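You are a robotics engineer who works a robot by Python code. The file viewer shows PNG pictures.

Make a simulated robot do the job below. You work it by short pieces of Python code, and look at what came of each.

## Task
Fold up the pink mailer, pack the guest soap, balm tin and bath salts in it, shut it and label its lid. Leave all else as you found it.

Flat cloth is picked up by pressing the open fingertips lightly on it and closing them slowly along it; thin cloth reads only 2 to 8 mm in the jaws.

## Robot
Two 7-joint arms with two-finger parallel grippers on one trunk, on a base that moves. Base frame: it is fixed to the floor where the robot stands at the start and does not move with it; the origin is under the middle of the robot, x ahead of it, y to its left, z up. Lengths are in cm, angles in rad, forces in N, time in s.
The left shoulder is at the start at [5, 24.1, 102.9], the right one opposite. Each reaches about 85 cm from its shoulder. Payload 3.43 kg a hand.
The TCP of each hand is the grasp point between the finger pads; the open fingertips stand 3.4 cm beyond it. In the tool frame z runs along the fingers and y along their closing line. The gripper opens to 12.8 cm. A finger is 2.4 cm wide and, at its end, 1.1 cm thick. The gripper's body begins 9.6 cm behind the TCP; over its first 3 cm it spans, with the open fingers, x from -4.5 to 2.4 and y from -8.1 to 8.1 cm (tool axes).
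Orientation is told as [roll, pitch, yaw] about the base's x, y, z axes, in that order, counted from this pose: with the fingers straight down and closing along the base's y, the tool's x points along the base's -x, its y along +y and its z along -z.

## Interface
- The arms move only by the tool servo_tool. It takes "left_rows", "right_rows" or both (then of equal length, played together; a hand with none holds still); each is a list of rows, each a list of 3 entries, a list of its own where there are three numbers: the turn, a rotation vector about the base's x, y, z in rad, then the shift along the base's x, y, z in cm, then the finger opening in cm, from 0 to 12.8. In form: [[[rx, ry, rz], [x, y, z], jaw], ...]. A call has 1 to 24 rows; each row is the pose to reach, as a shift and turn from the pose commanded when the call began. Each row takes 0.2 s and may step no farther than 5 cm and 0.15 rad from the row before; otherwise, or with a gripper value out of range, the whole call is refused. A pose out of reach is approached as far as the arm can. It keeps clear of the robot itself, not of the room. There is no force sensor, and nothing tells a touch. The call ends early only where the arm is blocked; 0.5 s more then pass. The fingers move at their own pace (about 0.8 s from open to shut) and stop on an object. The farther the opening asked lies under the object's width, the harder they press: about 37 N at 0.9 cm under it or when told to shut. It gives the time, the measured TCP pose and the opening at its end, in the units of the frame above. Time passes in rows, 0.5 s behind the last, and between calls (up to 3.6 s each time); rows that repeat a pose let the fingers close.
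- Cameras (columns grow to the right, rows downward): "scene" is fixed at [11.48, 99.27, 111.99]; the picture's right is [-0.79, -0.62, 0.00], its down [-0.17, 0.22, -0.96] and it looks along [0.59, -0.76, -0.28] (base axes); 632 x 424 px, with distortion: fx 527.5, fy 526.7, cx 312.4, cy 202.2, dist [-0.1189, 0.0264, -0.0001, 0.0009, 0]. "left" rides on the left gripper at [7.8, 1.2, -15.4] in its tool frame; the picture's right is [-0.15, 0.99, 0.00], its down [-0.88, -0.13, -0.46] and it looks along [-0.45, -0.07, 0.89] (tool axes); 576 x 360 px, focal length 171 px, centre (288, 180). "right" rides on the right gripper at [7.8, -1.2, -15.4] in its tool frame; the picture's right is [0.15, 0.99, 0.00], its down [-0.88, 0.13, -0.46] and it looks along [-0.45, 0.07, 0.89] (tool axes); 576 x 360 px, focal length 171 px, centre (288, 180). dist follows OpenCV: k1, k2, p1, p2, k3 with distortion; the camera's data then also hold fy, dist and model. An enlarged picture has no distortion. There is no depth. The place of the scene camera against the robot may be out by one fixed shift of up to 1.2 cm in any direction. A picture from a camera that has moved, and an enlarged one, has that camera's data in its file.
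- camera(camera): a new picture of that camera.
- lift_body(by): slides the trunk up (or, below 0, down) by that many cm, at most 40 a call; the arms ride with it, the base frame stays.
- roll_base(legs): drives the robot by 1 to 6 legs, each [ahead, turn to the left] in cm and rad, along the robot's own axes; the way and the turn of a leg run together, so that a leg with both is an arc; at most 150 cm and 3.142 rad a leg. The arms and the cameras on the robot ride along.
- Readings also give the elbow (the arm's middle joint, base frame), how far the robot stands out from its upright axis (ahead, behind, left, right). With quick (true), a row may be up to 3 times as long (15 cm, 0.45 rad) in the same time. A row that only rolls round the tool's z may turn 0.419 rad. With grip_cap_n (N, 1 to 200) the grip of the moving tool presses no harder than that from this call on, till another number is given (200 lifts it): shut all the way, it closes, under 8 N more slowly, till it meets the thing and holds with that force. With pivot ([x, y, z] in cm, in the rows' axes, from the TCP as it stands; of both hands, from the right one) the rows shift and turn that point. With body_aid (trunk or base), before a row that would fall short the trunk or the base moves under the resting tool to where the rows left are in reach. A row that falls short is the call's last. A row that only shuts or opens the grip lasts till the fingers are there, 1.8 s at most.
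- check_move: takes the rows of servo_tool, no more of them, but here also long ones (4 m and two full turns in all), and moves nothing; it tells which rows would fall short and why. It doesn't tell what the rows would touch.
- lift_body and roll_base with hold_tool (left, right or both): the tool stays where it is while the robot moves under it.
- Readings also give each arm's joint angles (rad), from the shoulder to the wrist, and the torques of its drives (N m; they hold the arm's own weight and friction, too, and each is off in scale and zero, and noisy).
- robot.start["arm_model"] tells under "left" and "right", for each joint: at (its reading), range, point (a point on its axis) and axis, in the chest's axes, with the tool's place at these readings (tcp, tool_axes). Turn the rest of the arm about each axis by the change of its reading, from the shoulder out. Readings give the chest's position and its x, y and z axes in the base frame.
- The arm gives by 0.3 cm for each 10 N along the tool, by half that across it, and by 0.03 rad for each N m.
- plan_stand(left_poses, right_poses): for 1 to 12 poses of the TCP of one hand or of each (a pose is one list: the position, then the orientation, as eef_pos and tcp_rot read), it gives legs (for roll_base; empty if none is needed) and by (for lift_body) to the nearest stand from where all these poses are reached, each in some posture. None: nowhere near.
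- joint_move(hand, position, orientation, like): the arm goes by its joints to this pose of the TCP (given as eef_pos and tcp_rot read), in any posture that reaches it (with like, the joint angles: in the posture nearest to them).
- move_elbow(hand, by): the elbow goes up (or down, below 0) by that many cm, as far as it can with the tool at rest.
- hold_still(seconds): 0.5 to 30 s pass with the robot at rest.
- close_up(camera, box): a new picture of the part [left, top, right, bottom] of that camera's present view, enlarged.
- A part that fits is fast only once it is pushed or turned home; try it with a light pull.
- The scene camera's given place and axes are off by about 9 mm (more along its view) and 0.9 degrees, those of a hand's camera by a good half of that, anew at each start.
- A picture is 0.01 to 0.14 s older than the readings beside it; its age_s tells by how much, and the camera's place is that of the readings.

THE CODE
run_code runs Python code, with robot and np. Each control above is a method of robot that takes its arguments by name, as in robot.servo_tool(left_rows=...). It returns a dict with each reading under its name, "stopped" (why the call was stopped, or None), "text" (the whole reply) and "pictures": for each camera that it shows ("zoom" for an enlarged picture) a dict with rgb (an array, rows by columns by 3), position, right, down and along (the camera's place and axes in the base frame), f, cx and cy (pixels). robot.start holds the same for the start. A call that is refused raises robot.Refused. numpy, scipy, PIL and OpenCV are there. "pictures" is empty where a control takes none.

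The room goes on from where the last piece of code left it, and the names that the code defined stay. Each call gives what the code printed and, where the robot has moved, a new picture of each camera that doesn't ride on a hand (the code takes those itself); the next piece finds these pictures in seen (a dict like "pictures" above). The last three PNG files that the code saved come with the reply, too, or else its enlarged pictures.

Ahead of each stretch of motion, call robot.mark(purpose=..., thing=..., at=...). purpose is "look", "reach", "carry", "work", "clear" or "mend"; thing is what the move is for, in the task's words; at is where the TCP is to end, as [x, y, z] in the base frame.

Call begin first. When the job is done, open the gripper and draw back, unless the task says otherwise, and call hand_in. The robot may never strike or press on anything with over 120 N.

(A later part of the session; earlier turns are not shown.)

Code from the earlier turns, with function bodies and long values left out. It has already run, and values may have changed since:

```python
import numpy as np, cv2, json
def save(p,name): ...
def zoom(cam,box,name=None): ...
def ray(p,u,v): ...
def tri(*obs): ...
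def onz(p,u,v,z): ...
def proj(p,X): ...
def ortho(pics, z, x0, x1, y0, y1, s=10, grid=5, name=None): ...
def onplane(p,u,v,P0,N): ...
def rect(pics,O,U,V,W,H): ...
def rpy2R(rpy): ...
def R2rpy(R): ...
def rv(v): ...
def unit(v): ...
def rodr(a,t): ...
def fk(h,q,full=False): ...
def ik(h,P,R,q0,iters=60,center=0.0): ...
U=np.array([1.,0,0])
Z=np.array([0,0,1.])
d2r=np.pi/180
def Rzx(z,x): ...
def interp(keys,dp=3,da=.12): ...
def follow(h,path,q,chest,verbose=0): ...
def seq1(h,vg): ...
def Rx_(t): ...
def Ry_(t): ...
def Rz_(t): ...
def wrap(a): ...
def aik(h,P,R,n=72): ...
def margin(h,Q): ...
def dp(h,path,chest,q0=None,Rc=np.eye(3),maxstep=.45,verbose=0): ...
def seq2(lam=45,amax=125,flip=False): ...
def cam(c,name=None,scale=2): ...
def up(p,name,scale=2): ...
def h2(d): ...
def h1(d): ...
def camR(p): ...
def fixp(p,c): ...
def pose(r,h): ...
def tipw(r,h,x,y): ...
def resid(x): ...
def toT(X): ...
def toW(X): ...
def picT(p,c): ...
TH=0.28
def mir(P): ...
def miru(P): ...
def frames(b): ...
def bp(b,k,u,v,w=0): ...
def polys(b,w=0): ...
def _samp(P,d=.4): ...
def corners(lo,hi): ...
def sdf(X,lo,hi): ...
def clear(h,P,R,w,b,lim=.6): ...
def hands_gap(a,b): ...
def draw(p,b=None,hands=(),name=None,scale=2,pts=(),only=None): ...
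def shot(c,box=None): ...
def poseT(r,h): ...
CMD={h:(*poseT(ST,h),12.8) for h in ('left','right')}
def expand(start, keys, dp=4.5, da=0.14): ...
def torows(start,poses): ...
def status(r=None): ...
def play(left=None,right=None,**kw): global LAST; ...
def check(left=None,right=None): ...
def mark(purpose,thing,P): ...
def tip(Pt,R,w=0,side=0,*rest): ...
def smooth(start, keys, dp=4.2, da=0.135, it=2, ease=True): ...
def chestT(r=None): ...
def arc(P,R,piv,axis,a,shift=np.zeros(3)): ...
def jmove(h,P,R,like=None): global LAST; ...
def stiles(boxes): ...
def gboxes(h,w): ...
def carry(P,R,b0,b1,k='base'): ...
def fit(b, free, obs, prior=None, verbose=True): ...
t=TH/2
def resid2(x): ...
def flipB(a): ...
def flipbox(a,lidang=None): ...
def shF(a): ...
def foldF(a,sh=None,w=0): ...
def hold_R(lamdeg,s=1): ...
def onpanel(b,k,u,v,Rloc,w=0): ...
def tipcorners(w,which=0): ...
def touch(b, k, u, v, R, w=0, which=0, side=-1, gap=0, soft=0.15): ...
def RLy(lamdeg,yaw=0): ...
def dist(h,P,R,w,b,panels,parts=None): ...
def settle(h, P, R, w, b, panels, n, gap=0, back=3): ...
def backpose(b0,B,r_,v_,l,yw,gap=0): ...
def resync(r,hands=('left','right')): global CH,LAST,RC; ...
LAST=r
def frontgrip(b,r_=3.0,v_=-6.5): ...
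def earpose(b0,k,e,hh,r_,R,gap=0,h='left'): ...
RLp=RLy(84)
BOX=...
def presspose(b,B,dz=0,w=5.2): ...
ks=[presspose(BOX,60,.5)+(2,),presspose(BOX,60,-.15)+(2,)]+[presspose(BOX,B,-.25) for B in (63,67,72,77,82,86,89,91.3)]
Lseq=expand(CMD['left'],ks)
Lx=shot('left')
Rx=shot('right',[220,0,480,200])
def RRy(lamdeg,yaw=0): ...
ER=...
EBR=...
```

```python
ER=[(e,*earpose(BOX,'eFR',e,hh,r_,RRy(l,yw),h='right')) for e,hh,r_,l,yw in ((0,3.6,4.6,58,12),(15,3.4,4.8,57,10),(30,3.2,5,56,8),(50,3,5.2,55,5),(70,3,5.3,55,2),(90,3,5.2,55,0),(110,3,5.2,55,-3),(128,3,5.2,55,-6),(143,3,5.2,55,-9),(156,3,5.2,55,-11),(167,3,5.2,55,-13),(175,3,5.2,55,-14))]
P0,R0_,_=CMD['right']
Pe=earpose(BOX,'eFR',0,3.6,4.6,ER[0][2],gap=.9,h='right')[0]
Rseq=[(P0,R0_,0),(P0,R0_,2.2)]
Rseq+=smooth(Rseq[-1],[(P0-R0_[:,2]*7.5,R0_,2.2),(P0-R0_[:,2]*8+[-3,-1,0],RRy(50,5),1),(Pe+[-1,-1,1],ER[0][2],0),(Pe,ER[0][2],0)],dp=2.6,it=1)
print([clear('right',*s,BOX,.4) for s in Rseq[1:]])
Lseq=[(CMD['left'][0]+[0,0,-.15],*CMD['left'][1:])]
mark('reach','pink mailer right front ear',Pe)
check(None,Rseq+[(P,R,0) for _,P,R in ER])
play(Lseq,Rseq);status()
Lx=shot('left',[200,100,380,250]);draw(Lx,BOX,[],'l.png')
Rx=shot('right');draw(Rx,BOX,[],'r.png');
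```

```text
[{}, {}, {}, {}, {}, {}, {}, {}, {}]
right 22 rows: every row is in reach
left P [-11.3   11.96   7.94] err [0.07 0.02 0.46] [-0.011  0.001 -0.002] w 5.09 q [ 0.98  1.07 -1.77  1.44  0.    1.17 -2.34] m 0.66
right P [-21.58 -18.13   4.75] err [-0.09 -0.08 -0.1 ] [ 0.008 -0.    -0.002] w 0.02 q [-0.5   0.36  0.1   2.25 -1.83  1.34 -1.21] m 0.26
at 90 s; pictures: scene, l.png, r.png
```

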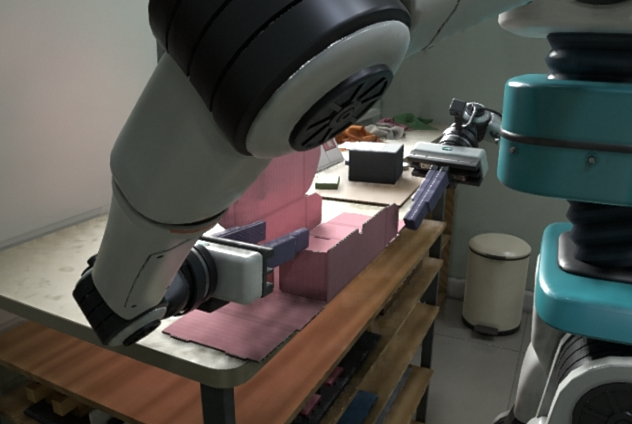

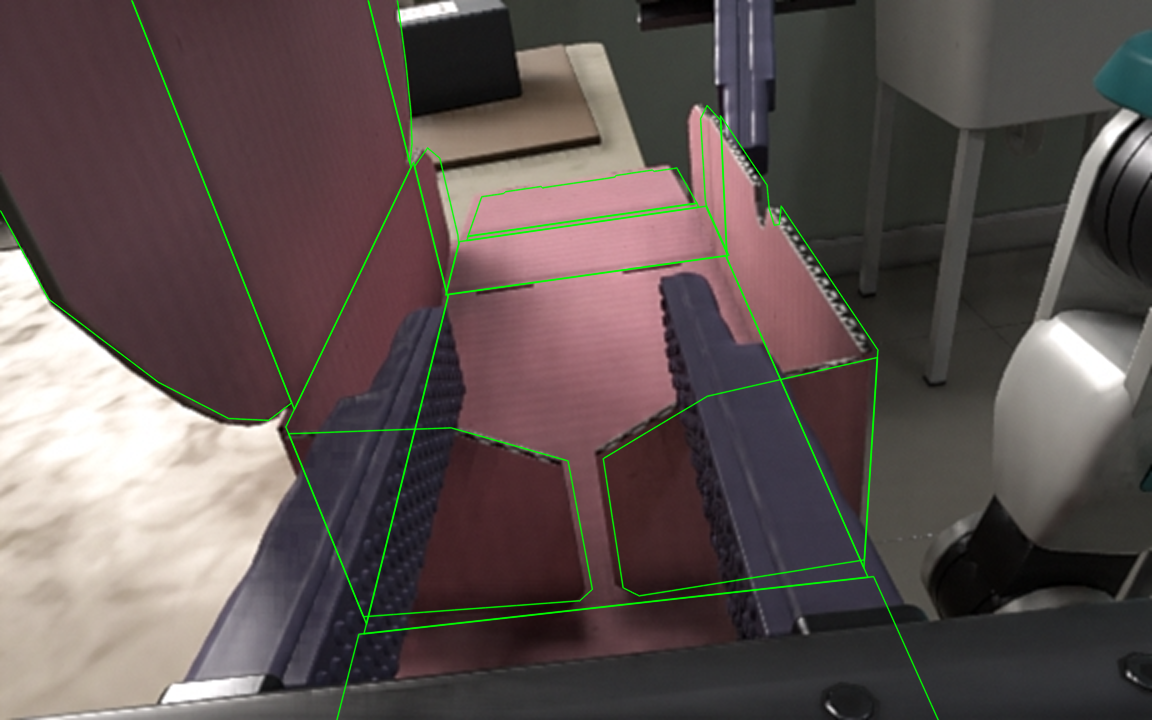

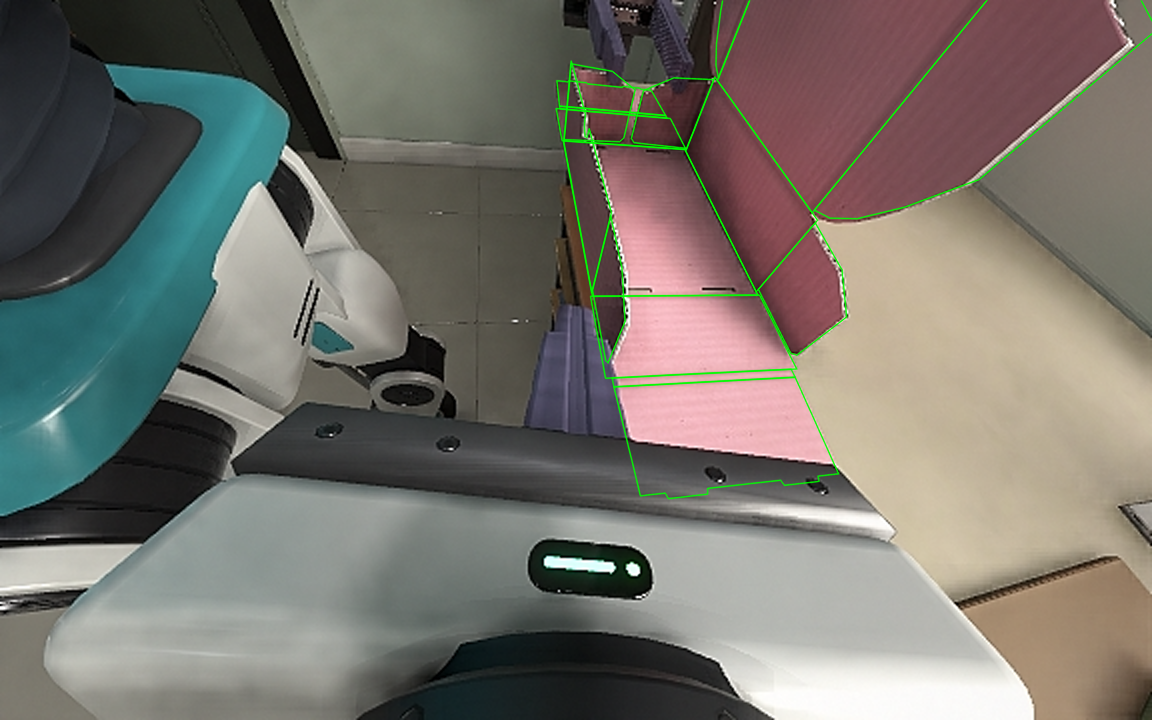

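```python
Rseq=expand(CMD['right'],[(P,R,0) for _,P,R in ER])
mark('work','pink mailer right front ear',Rseq[-1][0])
play(None,Rseq);status();BOX['eFR']=172
Lx=shot('left',[200,100,380,250]);draw(Lx,BOX,[],'l.png')
Rx=shot('right');draw(Rx,BOX,[],'r.png');
```

```text
left P [-11.3   11.96   7.93] err [0.07 0.02 0.45] [-0.009  0.003 -0.002] w 5.12 q [ 0.98  1.07 -1.77  1.44  0.    1.17 -2.34] m 0.67
right P [-16.06  -8.45   4.15] err [-0.02 -0.11 -0.04] [ 0.006 -0.    -0.002] w 0.02 q [ 0.1   0.3  -0.34  1.88 -1.88  1.58 -1.22] m 0.43
at 92 s; pictures: scene, l.png, r.png
```

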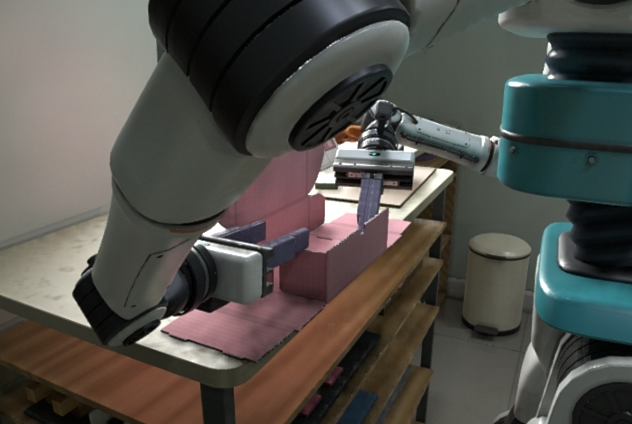

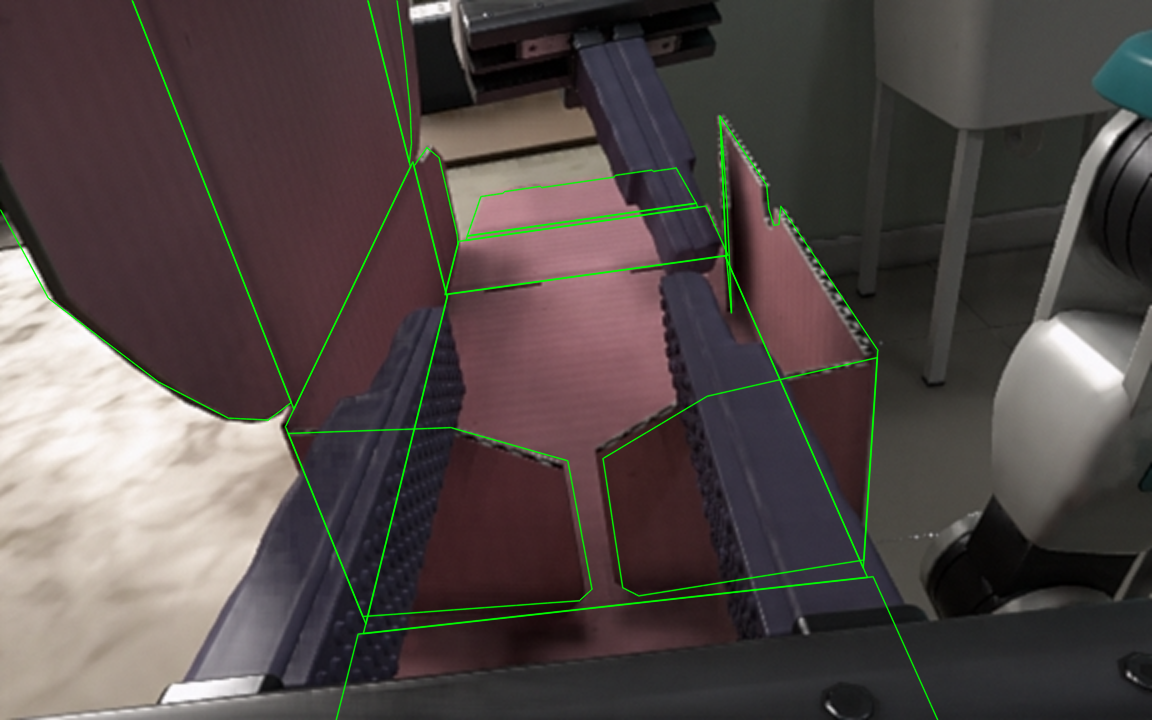

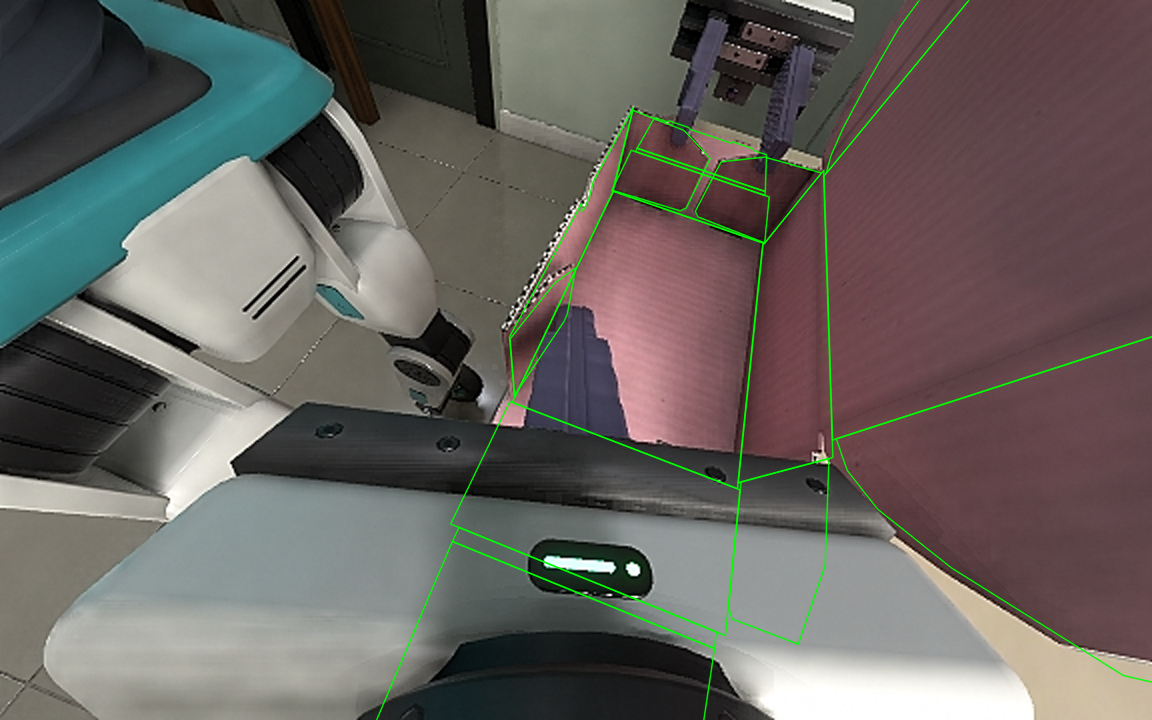

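```python
BOX.update(eFR=87,yaw=-1.4,u=-11.6)
EBR=[(e,*earpose(BOX,'eBR',e,hh,r_,RRy(l,yw),h='right')) for e,hh,r_,l,yw in ((0,3.5,4.6,64,-10),(15,3.4,4.7,63,-8),(30,3.3,4.7,62,-5),(50,3.2,4.6,62,-2),(70,3.1,4.4,62,1),(90,3.1,4.2,62,3),(110,3.1,4.2,63,6),(128,3.1,4.3,64,9),(143,3.1,4.6,65,13),(156,3.1,4.9,66,17),(167,3.1,5.1,66,20),(177,3.1,5.2,66,22))]
for e,P,R in EBR:print(e,P.round(1),clear('right',P,R,0,dict(BOX,eBR=e),.6))
Pe=earpose(BOX,'eBR',0,3.5,4.6,EBR[0][2],gap=.8,h='right')[0]
Rseq=expand(CMD['right'],[(P,R,0) for _,P,R in (ER[9],ER[7],ER[6],ER[5])])
Rseq+=smooth(Rseq[-1],[(np.array([-11.5,-20,5]),RRy(58,-2),0),(np.array([-6.5,-24,5]),RRy(62,-6),0),(Pe+[.8,-4,.5],EBR[0][2],0),(Pe,EBR[0][2],0)],dp=3.2,it=1)
print([clear('right',*s,BOX,.5) for s in Rseq[4:]])
R2seq=expand(Rseq[-1],[(P,R,0) for _,P,R in EBR])
check(None,Rseq+R2seq)
mark('work','pink mailer right back ear',R2seq[-1][0])
play(None,Rseq+R2seq);status();BOX['eBR']=172
Lx=shot('left',[200,100,380,250]);draw(Lx,BOX,[],'l.png')
Rx=shot('right');draw(Rx,BOX,[],'r.png');
```

```text
0 [ -3.2 -18.5   4.5] {'f-:eBR': 0.0}
15 [ -4.5 -18.6   4.1] {'f-:eBR': 0.01}
30 [ -5.9 -18.2   4. ] {'f-:eBR': 0.0}
50 [ -7.2 -17.2   3.9] {'f-:eBR': 0.01}
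70 [ -8.  -15.8   3.8] {'f+:eBR': 0.29, 'f-:eBR': 0.01}
90 [ -9.1 -14.3   3.8] {'f+:eBR': 0.03, 'f-:eBR': 0.0}
110 [-10.3 -12.8   3.7] {'f+:eBR': 0.0, 'f-:eBR': 0.31}
128 [ -9.9 -11.4   3.7] {'f+:eBR': 0.01, 'f-:eBR': 0.46}
143 [ -9.6 -10.3   3.6] {'f+:eBR': 0.01}
156 [-9.  -9.3  3.6] {'f+:eBR': 0.01}
167 [-8.2 -8.7  3.6] {'f+:eBR': 0.01}
177 [-7.4 -8.4  3.7] {'f+:B': 0.18, 'f+:eBR': 0.01}
[{}, {}, {}, {}, {}, {}, {}, {}]
right 24 rows: every row is in reach
left P [-11.27  11.99   7.69] err [0.09 0.04 0.21] [-0.006  0.001  0.001] w 5.1 q [ 0.98  1.07 -1.77  1.44  0.    1.16 -2.34] m 0.66
right P [-7.61 -8.23  3.74] err [-0.17  0.14  0.05] [ 0.003 -0.001  0.003] w 0.02 q [-0.11  0.13 -0.17  1.9  -2.04  1.12 -1.11] m 0.54
at 98 s; pictures: scene, l.png, r.png
```

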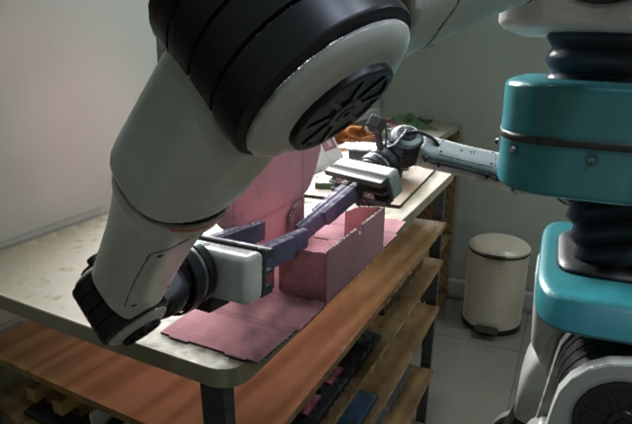

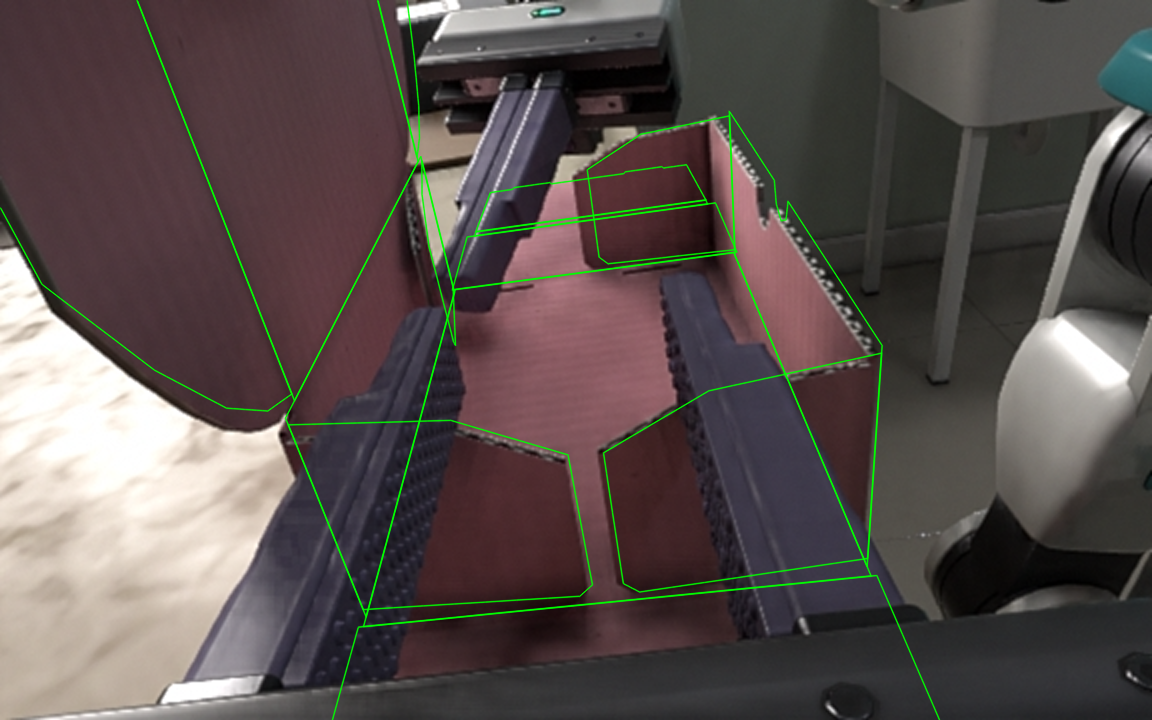

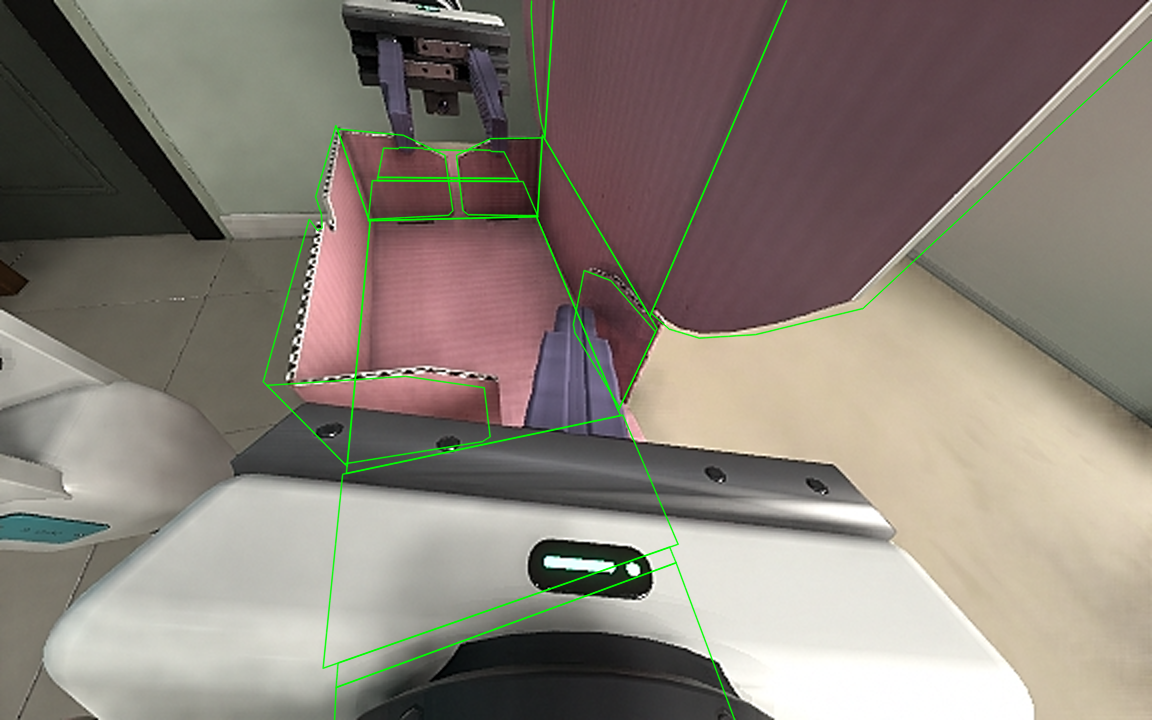

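```python
BOX=fit(BOX,['u','v','yaw','B','F','eFR','eBR','eFL','eBL'],[(Lx,2,[('F',-13.85,-10.45,0,714,118),('eFR',-12.05,-17,0,574,177),('eFR',-13.35,-14.4,0,630,138),('base',-3.65,-10.15,t,650,270),('F',-13.85,10.45,0,874,352),('eFL',-12.05,17,0,598,453),('eBL',12.05,17,0,566,461),('B',13.85,10.45,0,282,428),('B',13.85,-10.45,0,412,162)]),
(Rx,2,[('F',-13.85,-10.45,0,291,381),('eFR',-12.05,-17,0,497,379),('eBR',12.05,-17,0,587,270),('B',13.85,-10.45,0,661,320),('F',-13.85,10.45,0,337,130),('base',-3.65,10.15,t,417,223),('base',3.65,10.15,t,495,222),('fR',19.9,-15.7,0,857,298)])])
print(LAST['left_joint torques'])
draw(Rx,BOX,[],'r.png');draw(Lx,BOX,[],'l.png');
```

```text
{'u': -11.22, 'v': 0.05, 'yaw': -0.07, 'B': 91.57, 'F': 90.26, 'eFR': 89.09, 'eBR': 171.79, 'eFL': 88.0, 'eBL': 88.19} rms cm 0.159 max 0.69
[5.59, 3.91, 2.4, -0.34, -0.85, -0.28, 0.06]
at 98 s; pictures: r.png, l.png
```

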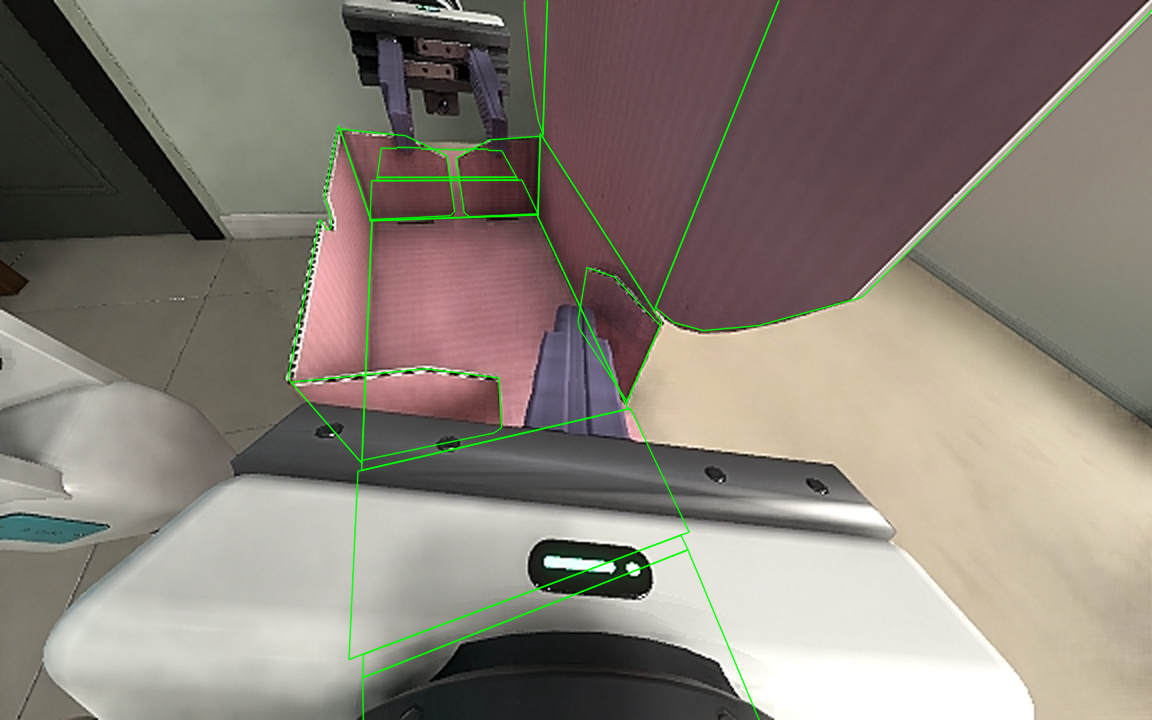

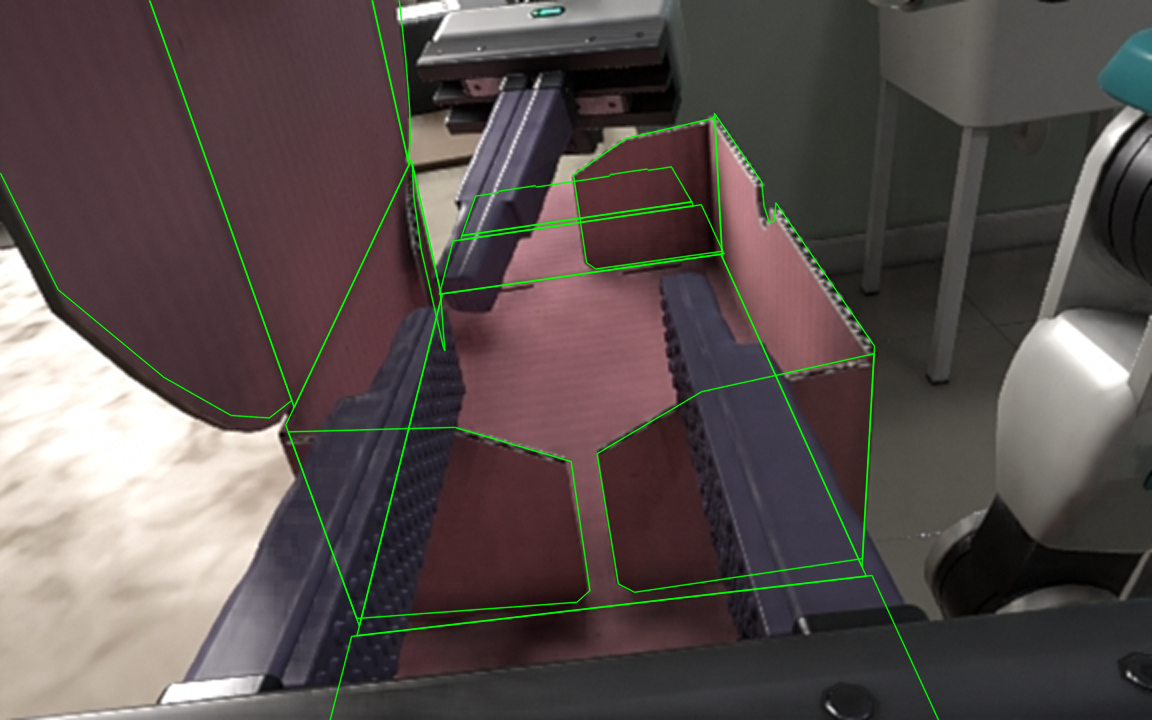

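```python
BOX.update(eBR=88,B=90.7)
def RV(tau,yaw,s,b=None):
    # closing line in the v-z plane, camera toward the robot; s=+1 left side, -1 right side
    R=Rzx((0,-s*np.cos(tau*d2r),-np.sin(tau*d2r)),-U);R=rv(Z*s*yaw*d2r)@R
    return R if b is None else rv(Z*b['yaw']*d2r)@R
def sidekeys(s): return ('oL','sL','iL') if s>0 else ('oR','sR','iR')
def liftpose(b0,s,al,r_,uc,tau,yaw,gap=0):
    o,st_,i=sidekeys(s);b=dict(b0,**{o:al,st_:0,i:0});R=RV(tau,yaw,s,b0);h='left' if s>0 else 'right'
    P=touch(b,o,uc,s*(10.8+r_),R,soft=.3)
    Rb,tb=frames(b)['base'];du=uc-((P+3.4*R[:,2]-tb)@Rb[:,0]);P=P+Rb[:,0]*du
    return settle(h,P,R,0,b,[o,st_,i],frames(b)[o][0][:,2],gap,back=1.2),R,0
def vpose(b0,s,al,sg,r_o,d_i,uc,fs=.5):
    o,st_,i=sidekeys(s);b=dict(b0,**{o:al,st_:sg*fs,i:sg*(1-fs)})
    O=bp(b,o,uc,s*(10.8+r_o),-TH/2);I=bp(b,i,uc,s*(18.4+d_i),-TH/2)
    Rb=frames(b)['base'][0];d=(I-O)@Rb;tau=np.degrees(np.arctan2(-s*d[1],d[2]));R=RV(tau,0,s,b0)
    return (O+I)/2-3.4*R[:,2],R,float(np.linalg.norm(I-O)),tau,b
S1=[(0,5.6,-6.85,6,25),(8,5.6,-6.85,6,25),(17,5.6,-6.85,7,25),(27,5.6,-6.7,8,23),(37,5.6,-5.8,10,19),(47,5.6,-4.9,12,14),(56,5.6,-4.4,13,10),(65,5.6,-4.3,14,6),(73,5.6,-4.3,15,3),(80,5.6,-4.3,15,0)]
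K1=[liftpose(BOX,-1,*s) for s in S1]
for s,k in zip(S1,K1):print(s[0],k[0].round(1),clear('right',*k,dict(BOX,oR=s[0]),.8))
K2=[vpose(BOX,-1,al,sg,ro,di,-4.3) for al,sg,ro,di in ((88,25,3.5,3.7),(89.5,45,3.5,3.7),(90,65,3.5,3.7),(90,85,3.5,3.7),(90,105,3.5,3.7),(90,125,3.5,3.7),(90,145,3.5,3.7),(90,160,3.5,3.7),(90,170,3.5,3.6))]
for P,R,w,tau,b in K2:print(b['sR']*2,round(tau),round(w,2),P.round(1),clear('right',P,R,w,b,.5),hands_gap(CMD['left'],(P,R,w)))
P1,R1_,_=liftpose(BOX,-1,*S1[0],gap=.6)
Rseq=expand(CMD['right'],[(P,R,0) for _,P,R in (EBR[9],EBR[7],EBR[6],EBR[5])])
Rseq+=smooth(Rseq[-1],[(np.array([-11,-20,6.5]),RRy(60,8),0),(np.array([-19,-23,7]),Rzx(RV(25,20,-1)[:,2],(-.7,0,.7)),0),(P1+[-3.5,-1.5,2],RV(10,25,-1),0),(P1+[-1.8,-.5,-.3],R1_,0),(P1,R1_,0)],dp=3,it=1)
print(len(Rseq),[clear('right',*s,BOX,.4) for s in Rseq[4:]])
check(None,Rseq+K1+[k[:3] for k in K2])
```

```text
0 [-19.5 -19.5  -1. ] {'f+:oR': 0.09, 'f+:sR': 0.05, 'f+:iR': 0.0, 'F+:iR': 0.75, 'f+:table': 0.46, 'f-:table': 0.51}
8 [-19.5 -19.6   0. ] {'f+:oR': 0.01, 'f+:sR': 0.08, 'f+:iR': 0.11, 'F+:iR': 0.74, 'f+:table': 0.51, 'f-:table': 0.51}
17 [-19.5 -19.5   1. ] {'f+:oR': 0.0, 'f+:sR': 0.25, 'f+:iR': 0.37, 'f+:table': 0.77, 'f-:table': 0.57}
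27 [-19.3 -19.3   2. ] {'f+:oR': 0.0, 'f+:sR': 0.44, 'f+:iR': 0.66, 'f-:table': 0.58}
37 [-18.1 -18.9   2.9] {'f+:oR': 0.0, 'f+:sR': 0.56, 'body:table': 0.76}
47 [-17.  -18.3   3.8] {'f+:oR': 0.0, 'f-:oR': 0.78, 'f+:sR': 0.68}
56 [-16.2 -17.6   4.4] {'f+:oR': 0.01, 'f-:oR': 0.69, 'rail:table': -0.13}
65 [-15.9 -16.8   4.9] {'f+:oR': 0.01, 'f-:oR': 0.6, 'rail:table': 0.18}
73 [-15.7 -16.1   5.3] {'f+:oR': 0.01, 'f-:oR': 0.53, 'rail:table': 0.75}
80 [-15.5 -15.4   5.5] {'f+:oR': 0.0, 'f-:oR': 0.47}
25.0 11 7.69 [-15.5 -13.6   8.1] {'f-:eFR': 0.41, 'f-:oR': 0.03, 'f+:iR': 0.01} 18.2
45.0 23 7.36 [-15.5 -12.6   8.3] {'f-:eFR': 0.32, 'f-:oR': 0.05, 'f+:iR': 0.01} 16.4
65.0 34 6.83 [-15.5 -11.8   8.4] {'f-:eFR': 0.29, 'f-:oR': 0.06, 'f+:iR': 0.01} 15.1
85.0 44 6.11 [-15.5 -11.2   8.2] {'f-:eFR': 0.29, 'f-:oR': 0.06, 'f+:iR': 0.01} 14.4
105.0 55 5.23 [-15.5 -10.7   7.9] {'f-:eFR': 0.29, 'f-:oR': 0.07, 'f+:iR': 0.01} 14.2
125.0 66 4.21 [-15.5 -10.4   7.6] {'f-:eFR': 0.29, 'f-:oR': 0.07, 'f+:iR': 0.01} 14.7
145.0 77 3.08 [-15.5 -10.2   7.3] {'f-:eFR': 0.29, 'f-:oR': 0.05, 'f+:iR': 0.01} 15.6
160.0 86 2.18 [-15.5 -10.    7.1] {'f-:eFR': 0.29, 'f-:oR': 0.02, 'f-:sR': 0.21, 'f+:iR': 0.01} 14.7
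170.0 91 1.55 [-15.5 -10.1   7. ] {'f-:eFR': 0.26, 'f-:oR': -0.03, 'f-:sR': -0.03, 'f+:iR': 0.04} 13.9
21 [{'f+:eBR': 0.09, 'f-:eBR': 0.03}, {}, {}, {}, {}, {}, {}, {}, {}, {}, {}, {}, {}, {}, {}, {}, {}]
right 40 rows: right hand would fall short: row 22, 23 (row 22: joint 3, 5 at its end (1 is at the shoulder); short by 0.8 cm and 0.401 rad; another posture of the arm reaches the last pose; with body_aid the robot looks for a place from which the rows are in reach)
at 98 s; pictures: scene
```

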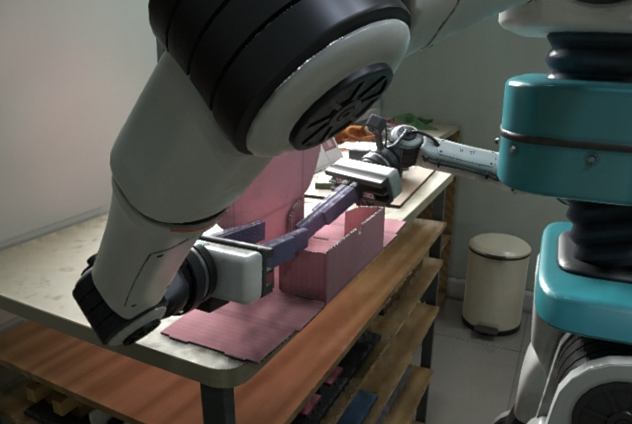

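```python
S1=[(0,5.6,-6.85,6,25),(8,5.6,-6.85,6,25),(17,5.6,-6.85,8,25),(27,5.6,-6.7,11,24),(37,5.6,-5.9,15,22),(47,5.6,-5.0,18,18),(56,5.6,-4.4,20,13),(65,5.7,-4.3,20,8),(73,5.8,-4.3,19,4),(80,5.9,-4.3,18,0)]
K1=[liftpose(BOX,-1,*s) for s in S1]
for s,k in zip(S1,K1):print(s[0],k[0].round(1),{a:b for a,b in clear('right',*k,dict(BOX,oR=s[0]),1.5).items() if 'table' in a})
CH,RC=chestT()
full=Rseq+K1+[k[:3] for k in K2]
res,qs=dp('right',[s[:2] for s in [CMD['right']]+expand(CMD['right'],full,2,.08)],CH,q0=np.array(LAST['right_joint angles']),Rc=RC,verbose=4);print(res)
for n in (21,31,35,38,40):
    check(None,full[:n])
```

```text
0 [-19.5 -19.5  -1. ] {'f+:table': 0.46, 'f-:table': 0.51}
8 [-19.5 -19.6   0. ] {'f+:table': 0.51, 'f-:table': 0.51}
17 [-19.5 -19.6   1.1] {'f+:table': 0.77, 'f-:table': 0.57}
27 [-19.3 -19.3   2.2] {'f-:table': 0.62}
37 [-18.4 -18.9   3.2] {'f-:table': 1.3}
47 [-17.2 -18.3   4.2] {}
56 [-16.4 -17.6   4.9] {'rail:table': 1.46}
65 [-16.  -16.9   5.4] {}
73 [-15.8 -16.2   5.7] {}
80 [-15.5 -15.4   6. ] {}
('break', 30)
right 21 rows: every row is in reach
right 31 rows: every row is in reach
right 35 rows: every row is in reach
right 38 rows: right hand would fall short: row 23, 24 (row 23: joint 3, 5 at its end (1 is at the shoulder); short by 0.3 cm and 0.209 rad; another posture of the arm reaches the last pose; with body_aid the robot looks for a place from which the rows are in reach)
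right 40 rows: right hand would fall short: row 22, 23 (row 22: joint 3, 5 at its end (1 is at the shoulder); short by 0.8 cm and 0.401 rad; another posture of the arm reaches the last pose; with body_aid the robot looks for a place from which the rows are in reach)
at 98 s; pictures: scene
```

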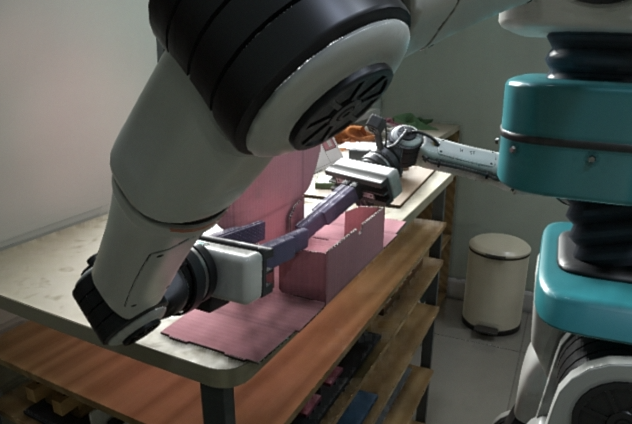

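```python
def postures(h,P,R,n=18):
    s=1 if h=='left' else -1
    Q,E=aik(h,RC.T@(P-CH),RC.T@R,n)
    for q,e in zip(Q,E):
        if (s*e[1]>24 or e[0]>24) and q[1]<1.6 and q[0]<2.2:print('   ',q.round(2),e.round())
for nm,k in (('lift0',K1[0]),('lift56',K1[6]),('B',K2[0]),('85',K2[3]),('170',K2[-1])):
    print(nm);postures('right',k[0],k[1],24)
```

```text
lift0
    [-0.51  0.11  0.23  1.74  1.76 -1.31 -0.3 ] [ -8. -28. -28.]
    [ 0.95  0.95 -2.4   1.74 -2.06 -1.02 -1.91] [ 20. -49. -12.]
    [ 0.65  1.06 -1.97  1.74 -2.32 -0.85 -1.77] [ 14. -50. -14.]
    [ 0.24  1.09 -1.44  1.74 -2.64 -0.73 -1.54] [  9. -51. -16.]
    [-0.37  0.87 -0.58  1.74  2.82 -0.69 -0.92] [ -1. -47. -20.]
    [-0.49  0.7  -0.32  1.74  2.46 -0.79 -0.65] [ -5. -44. -22.]
    [-0.54  0.5  -0.12  1.74  2.18 -0.93 -0.47] [ -7. -39. -24.]
    [-0.54  0.31  0.06  1.74  1.95 -1.11 -0.36] [ -9. -34. -26.]
    [-0.51  0.11  0.23  1.74 -1.38  1.31  2.84] [ -8. -28. -28.]
    [ 0.95  0.95 -2.4   1.74  1.08  1.02  1.23] [ 20. -49. -12.]
    [ 0.65  1.06 -1.97  1.74  0.82  0.85  1.38] [ 14. -50. -14.]
    [ 0.24  1.09 -1.44  1.74  0.5   0.73  1.6 ] [  9. -51. -16.]
    [-0.13  1.02 -0.94  1.74  0.1   0.67  1.9 ] [  4. -50. -18.]
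    [-0.37  0.87 -0.58  1.74 -0.32  0.69  2.22] [ -1. -47. -20.]
    [-0.49  0.7  -0.32  1.74 -0.68  0.79  2.49] [ -5. -44. -22.]
    [-0.54  0.5  -0.12  1.74 -0.97  0.93  2.67] [ -7. -39. -24.]
    [-0.54  0.31  0.06  1.74 -1.19  1.11  2.78] [ -9. -34. -26.]
lift56
    [-0.31  0.11  0.23  2.    1.38 -1.54  0.17] [ -3. -28. -30.]
    [ 1.17  1.17 -2.16  2.   -2.66 -0.41 -1.27] [ 17. -52.  -6.]
    [ 0.06  1.13 -0.83  2.    2.37 -0.48 -0.21] [  7. -52. -14.]
    [-0.2   0.96 -0.46  2.    2.03 -0.67  0.04] [  3. -49. -19.]
    [-0.31  0.75 -0.23  2.    1.81 -0.88  0.15] [ -0. -45. -22.]
    [-0.35  0.54 -0.06  2.    1.65 -1.1   0.19] [ -2. -40. -26.]
    [-0.35  0.32  0.09  2.    1.52 -1.32  0.19] [ -3. -34. -28.]
    [-0.31  0.11  0.23  2.   -1.76  1.54 -2.97] [ -3. -28. -30.]
    [ 1.17  1.17 -2.16  2.    0.48  0.41  1.87] [ 17. -52.  -6.]
    [ 0.58  1.23 -1.46  2.   -0.2   0.38  2.46] [ 12. -53. -10.]
    [ 0.06  1.13 -0.83  2.   -0.77  0.48  2.94] [  7. -52. -14.]
    [-0.31  0.75 -0.23  2.   -1.33  0.88 -2.99] [ -0. -45. -22.]
    [-0.35  0.54 -0.06  2.   -1.49  1.1  -2.95] [ -2. -40. -26.]
    [-0.35  0.32  0.09  2.   -1.63  1.32 -2.95] [ -3. -34. -28.]
B
    [-0.13  0.09  0.14  1.85  1.51 -1.69  0.15] [  3. -27. -31.]
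    [ 1.45  0.89 -2.45  1.85 -2.54 -0.74 -1.28] [ 25. -47.  -4.]
    [ 0.37  1.02 -1.04  1.85  2.54 -0.74 -0.32] [ 12. -50. -16.]
    [ 0.1   0.88 -0.67  1.85  2.24 -0.88 -0.1 ] [  9. -47. -20.]
    [-0.04  0.7  -0.4   1.85  2.01 -1.06  0.03] [  6. -44. -24.]
    [-0.12  0.5  -0.19  1.85  1.82 -1.26  0.11] [  4. -39. -27.]
    [-0.14  0.3  -0.02  1.85  1.66 -1.47  0.14] [  3. -33. -30.]
    [-0.13  0.09  0.14  1.85 -1.63  1.69 -2.99] [  3. -27. -31.]
    [ 1.45  0.89 -2.45  1.85  0.61  0.74  1.87] [ 25. -47.  -4.]
    [ 1.17  1.02 -2.06  1.85  0.22  0.65  2.17] [ 21. -50.  -8.]
    [ 0.77  1.07 -1.55  1.85 -0.22  0.65  2.52] [ 17. -50. -12.]
    [ 0.37  1.02 -1.04  1.85 -0.6   0.74  2.82] [ 12. -50. -16.]
    [-0.14  0.3  -0.02  1.85 -1.48  1.47 -3.  ] [  3. -33. -30.]
85
    [ 1.74  0.8  -2.37  2.17  1.81 -0.18  0.92] [ 27. -45.   2.]
    [ 1.45  0.94 -2.02  2.17  1.59 -0.41  1.03] [ 24. -48.  -3.]
    [ 1.06  0.99 -1.57  2.17  1.49 -0.64  1.01] [ 21. -49.  -9.]
    [ 0.66  0.94 -1.12  2.17  1.4  -0.88  0.97] [ 18. -48. -15.]
    [ 0.38  0.8  -0.77  2.17  1.32 -1.11  0.91] [ 15. -45. -20.]
    [ 0.2   0.62 -0.52  2.17  1.23 -1.33  0.84] [ 12. -41. -25.]
    [ 0.09  0.41 -0.34  2.17  1.12 -1.55  0.75] [  9. -36. -28.]
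    [ 0.03  0.19 -0.19  2.17  1.   -1.75  0.63] [  8. -30. -30.]
    [ 1.74  0.8  -2.37  2.17 -1.33  0.18 -2.22] [ 27. -45.   2.]
    [ 1.45  0.94 -2.02  2.17 -1.55  0.41 -2.11] [ 24. -48.  -3.]
    [ 1.06  0.99 -1.57  2.17 -1.65  0.64 -2.13] [ 21. -49.  -9.]
    [ 0.66  0.94 -1.12  2.17 -1.74  0.88 -2.17] [ 18. -48. -15.]
    [ 0.38  0.8  -0.77  2.17 -1.82  1.11 -2.23] [ 15. -45. -20.]
    [ 0.2   0.62 -0.52  2.17 -1.92  1.33 -2.3 ] [ 12. -41. -25.]
    [ 0.09  0.41 -0.34  2.17 -2.02  1.55 -2.39] [  9. -36. -28.]
    [ 0.03  0.19 -0.19  2.17 -2.15  1.75 -2.51] [  8. -30. -30.]
170
    [ 2.14 -0.08 -2.47  2.01  1.96 -0.57  1.61] [ 32. -20.  15.]
    [ 1.99  0.08 -2.32  2.01  1.74 -0.78  1.71] [ 34. -25.  11.]
    [ 1.82  0.21 -2.15  2.01  1.59 -1.    1.74] [ 35. -29.   7.]
    [ 1.62  0.31 -1.95  2.01  1.46 -1.23  1.72] [ 35. -32.   1.]
    [ 1.4   0.37 -1.73  2.01  1.33 -1.45  1.68] [ 34. -34.  -5.]
    [ 1.17  0.38 -1.5   2.01  1.2  -1.66  1.62] [ 32. -34. -11.]
    [ 0.94  0.34 -1.27  2.01  1.04 -1.86  1.52] [ 29. -33. -17.]
    [ 2.14 -0.08 -2.47  2.01 -1.18  0.57 -1.53] [ 32. -20.  15.]
    [ 1.99  0.08 -2.32  2.01 -1.4   0.78 -1.43] [ 34. -25.  11.]
    [ 1.82  0.21 -2.15  2.01 -1.55  1.   -1.41] [ 35. -29.   7.]
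    [ 1.62  0.31 -1.95  2.01 -1.68  1.23 -1.42] [ 35. -32.   1.]
    [ 1.4   0.37 -1.73  2.01 -1.81  1.45 -1.46] [ 34. -34.  -5.]
    [ 1.17  0.38 -1.5   2.01 -1.94  1.66 -1.52] [ 32. -34. -11.]
    [ 0.94  0.34 -1.27  2.01 -2.1   1.86 -1.62] [ 29. -33. -17.]
at 98 s; pictures: none, as the robot has not moved
```

```python
def RV(tau,yaw,s,b=None,lean=0):
    R=Rzx((0,-s*np.cos(tau*d2r),-np.sin(tau*d2r)),U)
    R=Rzx(R[:,2]*np.cos(lean*d2r)+U*np.sin(lean*d2r),U);R=rv(Z*s*yaw*d2r)@R
    return R if b is None else rv(Z*b['yaw']*d2r)@R
def vpose(b0,s,al,sg,r_o,d_i,uc,fs=.5,lean=8):
    o,st_,i=sidekeys(s);b=dict(b0,**{o:al,st_:sg*fs,i:sg*(1-fs)})
    O=bp(b,o,uc,s*(10.8+r_o),-TH/2);I=bp(b,i,uc,s*(18.4+d_i),-TH/2)
    Rb=frames(b)['base'][0];d=(I-O)@Rb;tau=np.degrees(np.arctan2(-s*d[1],d[2]));R=RV(tau,0,s,b0,lean)
    return (O+I)/2-3.45*R[:,2],R,float(np.linalg.norm(I-O)),tau,b
S1=[(0,5.6,-6.95,6,34),(8,5.6,-6.95,6,34),(17,5.6,-6.95,8,33),(27,5.6,-6.8,11,31),(37,5.6,-6.0,15,27),(47,5.6,-5.1,18,22),(56,5.6,-4.5,20,17),(65,5.7,-4.3,20,13),(73,5.8,-4.3,19,10),(80,5.9,-4.3,18,8)]
K1=[liftpose(BOX,-1,*s) for s in S1]
for s,k in zip(S1,K1):print(s[0],k[0].round(1),clear('right',*k,dict(BOX,oR=s[0]),.9))
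SV=((88,25,3.5,3.7),(89.5,45,3.5,3.7),(90,65,3.5,3.7),(90,85,3.5,3.7),(90,105,3.5,3.7),(90,125,3.5,3.7),(90,145,3.5,3.7),(90,160,3.5,3.7),(90,170,3.5,3.6))
K2=[vpose(BOX,-1,*a,-4.1) for a in SV]
for P,R,w,tau,b in K2:print(b['sR']*2,round(tau),round(w,2),P.round(1),clear('right',P,R,w,b,1),hands_gap(CMD['left'],(P,R,w)))
P1,R1_,_=liftpose(BOX,-1,*S1[0],gap=.6)
Rseq=expand(CMD['right'],[(P,R,0) for _,P,R in (EBR[9],EBR[7],EBR[6],EBR[5])])
Rseq+=smooth(Rseq[-1],[(np.array([-11,-20,6.5]),RRy(60,8),0),(np.array([-19,-23,7]),Rzx(RV(25,28,-1)[:,2],(.7,0,.7)),0),(P1+[-3.5,-1.5,2],RV(10,34,-1),0),(P1+[-1.8,-.5,-.3],R1_,0),(P1,R1_,0)],dp=3,it=1)
print(len(Rseq),[clear('right',*s,BOX,.4) for s in Rseq[4:]])
check(None,Rseq+K1+[k[:3] for k in K2])
```

```text
0 [-20.1 -19.2  -0.9] {'f-:oR': 0.01, 'f-:sR': 0.0, 'f-:iR': 0.03, 'f+:table': 0.7, 'f-:table': 0.64}
8 [-20.1 -19.4   0. ] {'f-:oR': 0.01, 'f-:sR': 0.1, 'f-:iR': 0.13, 'f+:table': 0.7, 'f-:table': 0.7}
17 [-20.  -19.4   1.1] {'f-:oR': 0.01, 'f-:sR': 0.22, 'f-:iR': 0.34, 'f+:table': 0.77}
27 [-19.8 -19.2   2.2] {'f-:oR': 0.01, 'f-:sR': 0.39, 'f-:iR': 0.58, 'f+:table': 0.79}
37 [-18.7 -18.9   3.2] {'f-:oR': 0.01, 'f-:sR': 0.52, 'f-:iR': 0.78}
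47 [-17.6 -18.3   4.2] {'f+:oR': 0.83, 'f-:oR': 0.0, 'f-:sR': 0.54, 'f-:iR': 0.84}
56 [-16.7 -17.6   4.9] {'f+:oR': 0.78, 'f-:oR': 0.0, 'f-:sR': 0.69}
65 [-16.3 -17.    5.4] {'f+:oR': 0.71, 'f-:oR': 0.01, 'f-:sR': 0.82}
73 [-16.1 -16.3   5.7] {'f+:oR': 0.61, 'f-:oR': 0.01, 'f-:sR': 0.86}
80 [-16.  -15.5   6. ] {'f+:oR': 0.42, 'f-:oR': 0.0, 'f-:sR': 0.77}
25.0 11 7.69 [-15.8 -13.6   8.1] {'f+:eFR': 0.34, 'f+:oR': -0.06, 'f-:iR': -0.08} 18.2
45.0 23 7.36 [-15.8 -12.6   8.4] {'f+:eFR': 0.26, 'f+:oR': -0.04, 'f-:iR': -0.07} 16.4
65.0 34 6.83 [-15.8 -11.8   8.4] {'f+:eFR': 0.24, 'f+:oR': -0.03, 'f-:iR': -0.07} 15.1
85.0 44 6.11 [-15.8 -11.2   8.2] {'f+:eFR': 0.25, 'f+:oR': -0.03, 'f-:iR': -0.06} 14.3
105.0 55 5.23 [-15.8 -10.7   7.9] {'f+:eFR': 0.27, 'f+:oR': -0.02, 'f-:iR': -0.05} 14.3
125.0 66 4.21 [-15.8 -10.4   7.6] {'f+:eFR': 0.29, 'f+:oR': -0.02, 'f-:iR': -0.04} 14.7
145.0 77 3.08 [-15.8 -10.2   7.3] {'f+:eFR': 0.31, 'f+:oR': -0.01, 'f+:sR': 0.78, 'f-:iR': -0.03} 15.6
160.0 86 2.18 [-15.8 -10.    7.1] {'f-:F': 1.0, 'f+:eFR': 0.31, 'f+:oR': 0.01, 'F+:oR': 0.64, 'f+:sR': 0.21, 'F+:sR': 0.64, 'f+:iR': 0.86, 'f-:iR': -0.02} 14.8
170.0 91 1.55 [-15.8 -10.1   7. ] {'f-:F': 0.98, 'f+:eFR': 0.27, 'f-:eFR': 0.95, 'F+:eFR': 0.96, 'f+:oR': -0.03, 'F+:oR': 0.55, 'f+:sR': -0.03, 'f-:sR': 0.66, 'F+:sR': 0.55, 'F-:sR': 0.87, 'f+:iR': 0.62, 'f-:iR': 0.0, 'F+:iR': 0.84, 'F-:iR': 0.87} 14.0
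23 [{'f+:eBR': 0.09, 'f-:eBR': 0.03}, {}, {}, {}, {}, {}, {}, {}, {}, {}, {}, {}, {}, {}, {}, {}, {}, {}, {}]
right 42 rows: every row is in reach
at 98 s; pictures: scene
```

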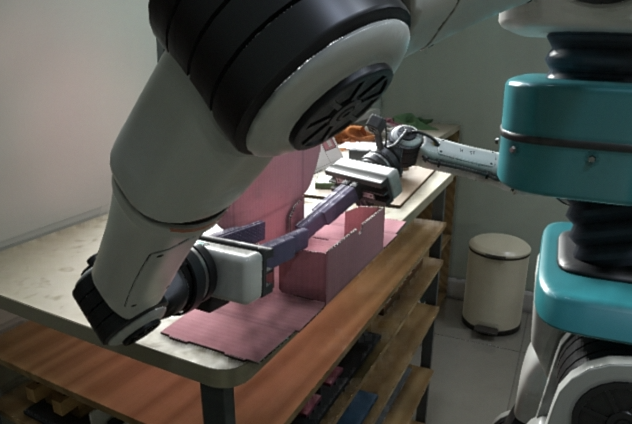

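```python
S1[0:4]=[(0,5.6,-6.75,6,34),(8,5.6,-6.75,6,34),(17,5.6,-6.75,8,33),(27,5.6,-6.6,11,31)]
P1,R1_,_=liftpose(BOX,-1,*S1[0],gap=.7)
Rseq=expand(CMD['right'],[(P,R,0) for _,P,R in (EBR[9],EBR[7],EBR[6],EBR[5])])
Rseq+=smooth(Rseq[-1],[(np.array([-11,-20,6.5]),RRy(60,8),0),(np.array([-19,-23,7]),Rzx(RV(25,28,-1)[:,2],(.7,0,.7)),0),(P1+[-3.5,-1.5,2],RV(10,34,-1),0),(P1+[-1.8,-.5,-.3],R1_,0),(P1,R1_,0)],dp=3,it=1)
mark('reach','pink mailer right side wall',P1)
play(None,Rseq);status()
Lx=shot('left',[200,100,380,250]);draw(Lx,BOX,[],'l.png')
Rx=shot('right');draw(Rx,BOX,[],'r.png')
Sx=shot('scene',[330,180,470,280]);draw(Sx,BOX,[('right',*poseT(LAST,'right'),0)],'d.png');
```

```text
left P [-11.29  11.99   7.67] err [0.07 0.05 0.19] [-0.009  0.002  0.002] w 5.11 q [ 0.98  1.07 -1.77  1.44  0.    1.17 -2.34] m 0.67
right P [-19.86 -19.24  -1.53] err [ 0.03 -0.    0.1 ] [ 0.004 -0.001 -0.001] w 0.02 q [-0.6  -0.03  0.28  1.78 -1.41  1.24 -0.35] m 0.37
at 103 s; pictures: scene, l.png, r.png, d.png
```

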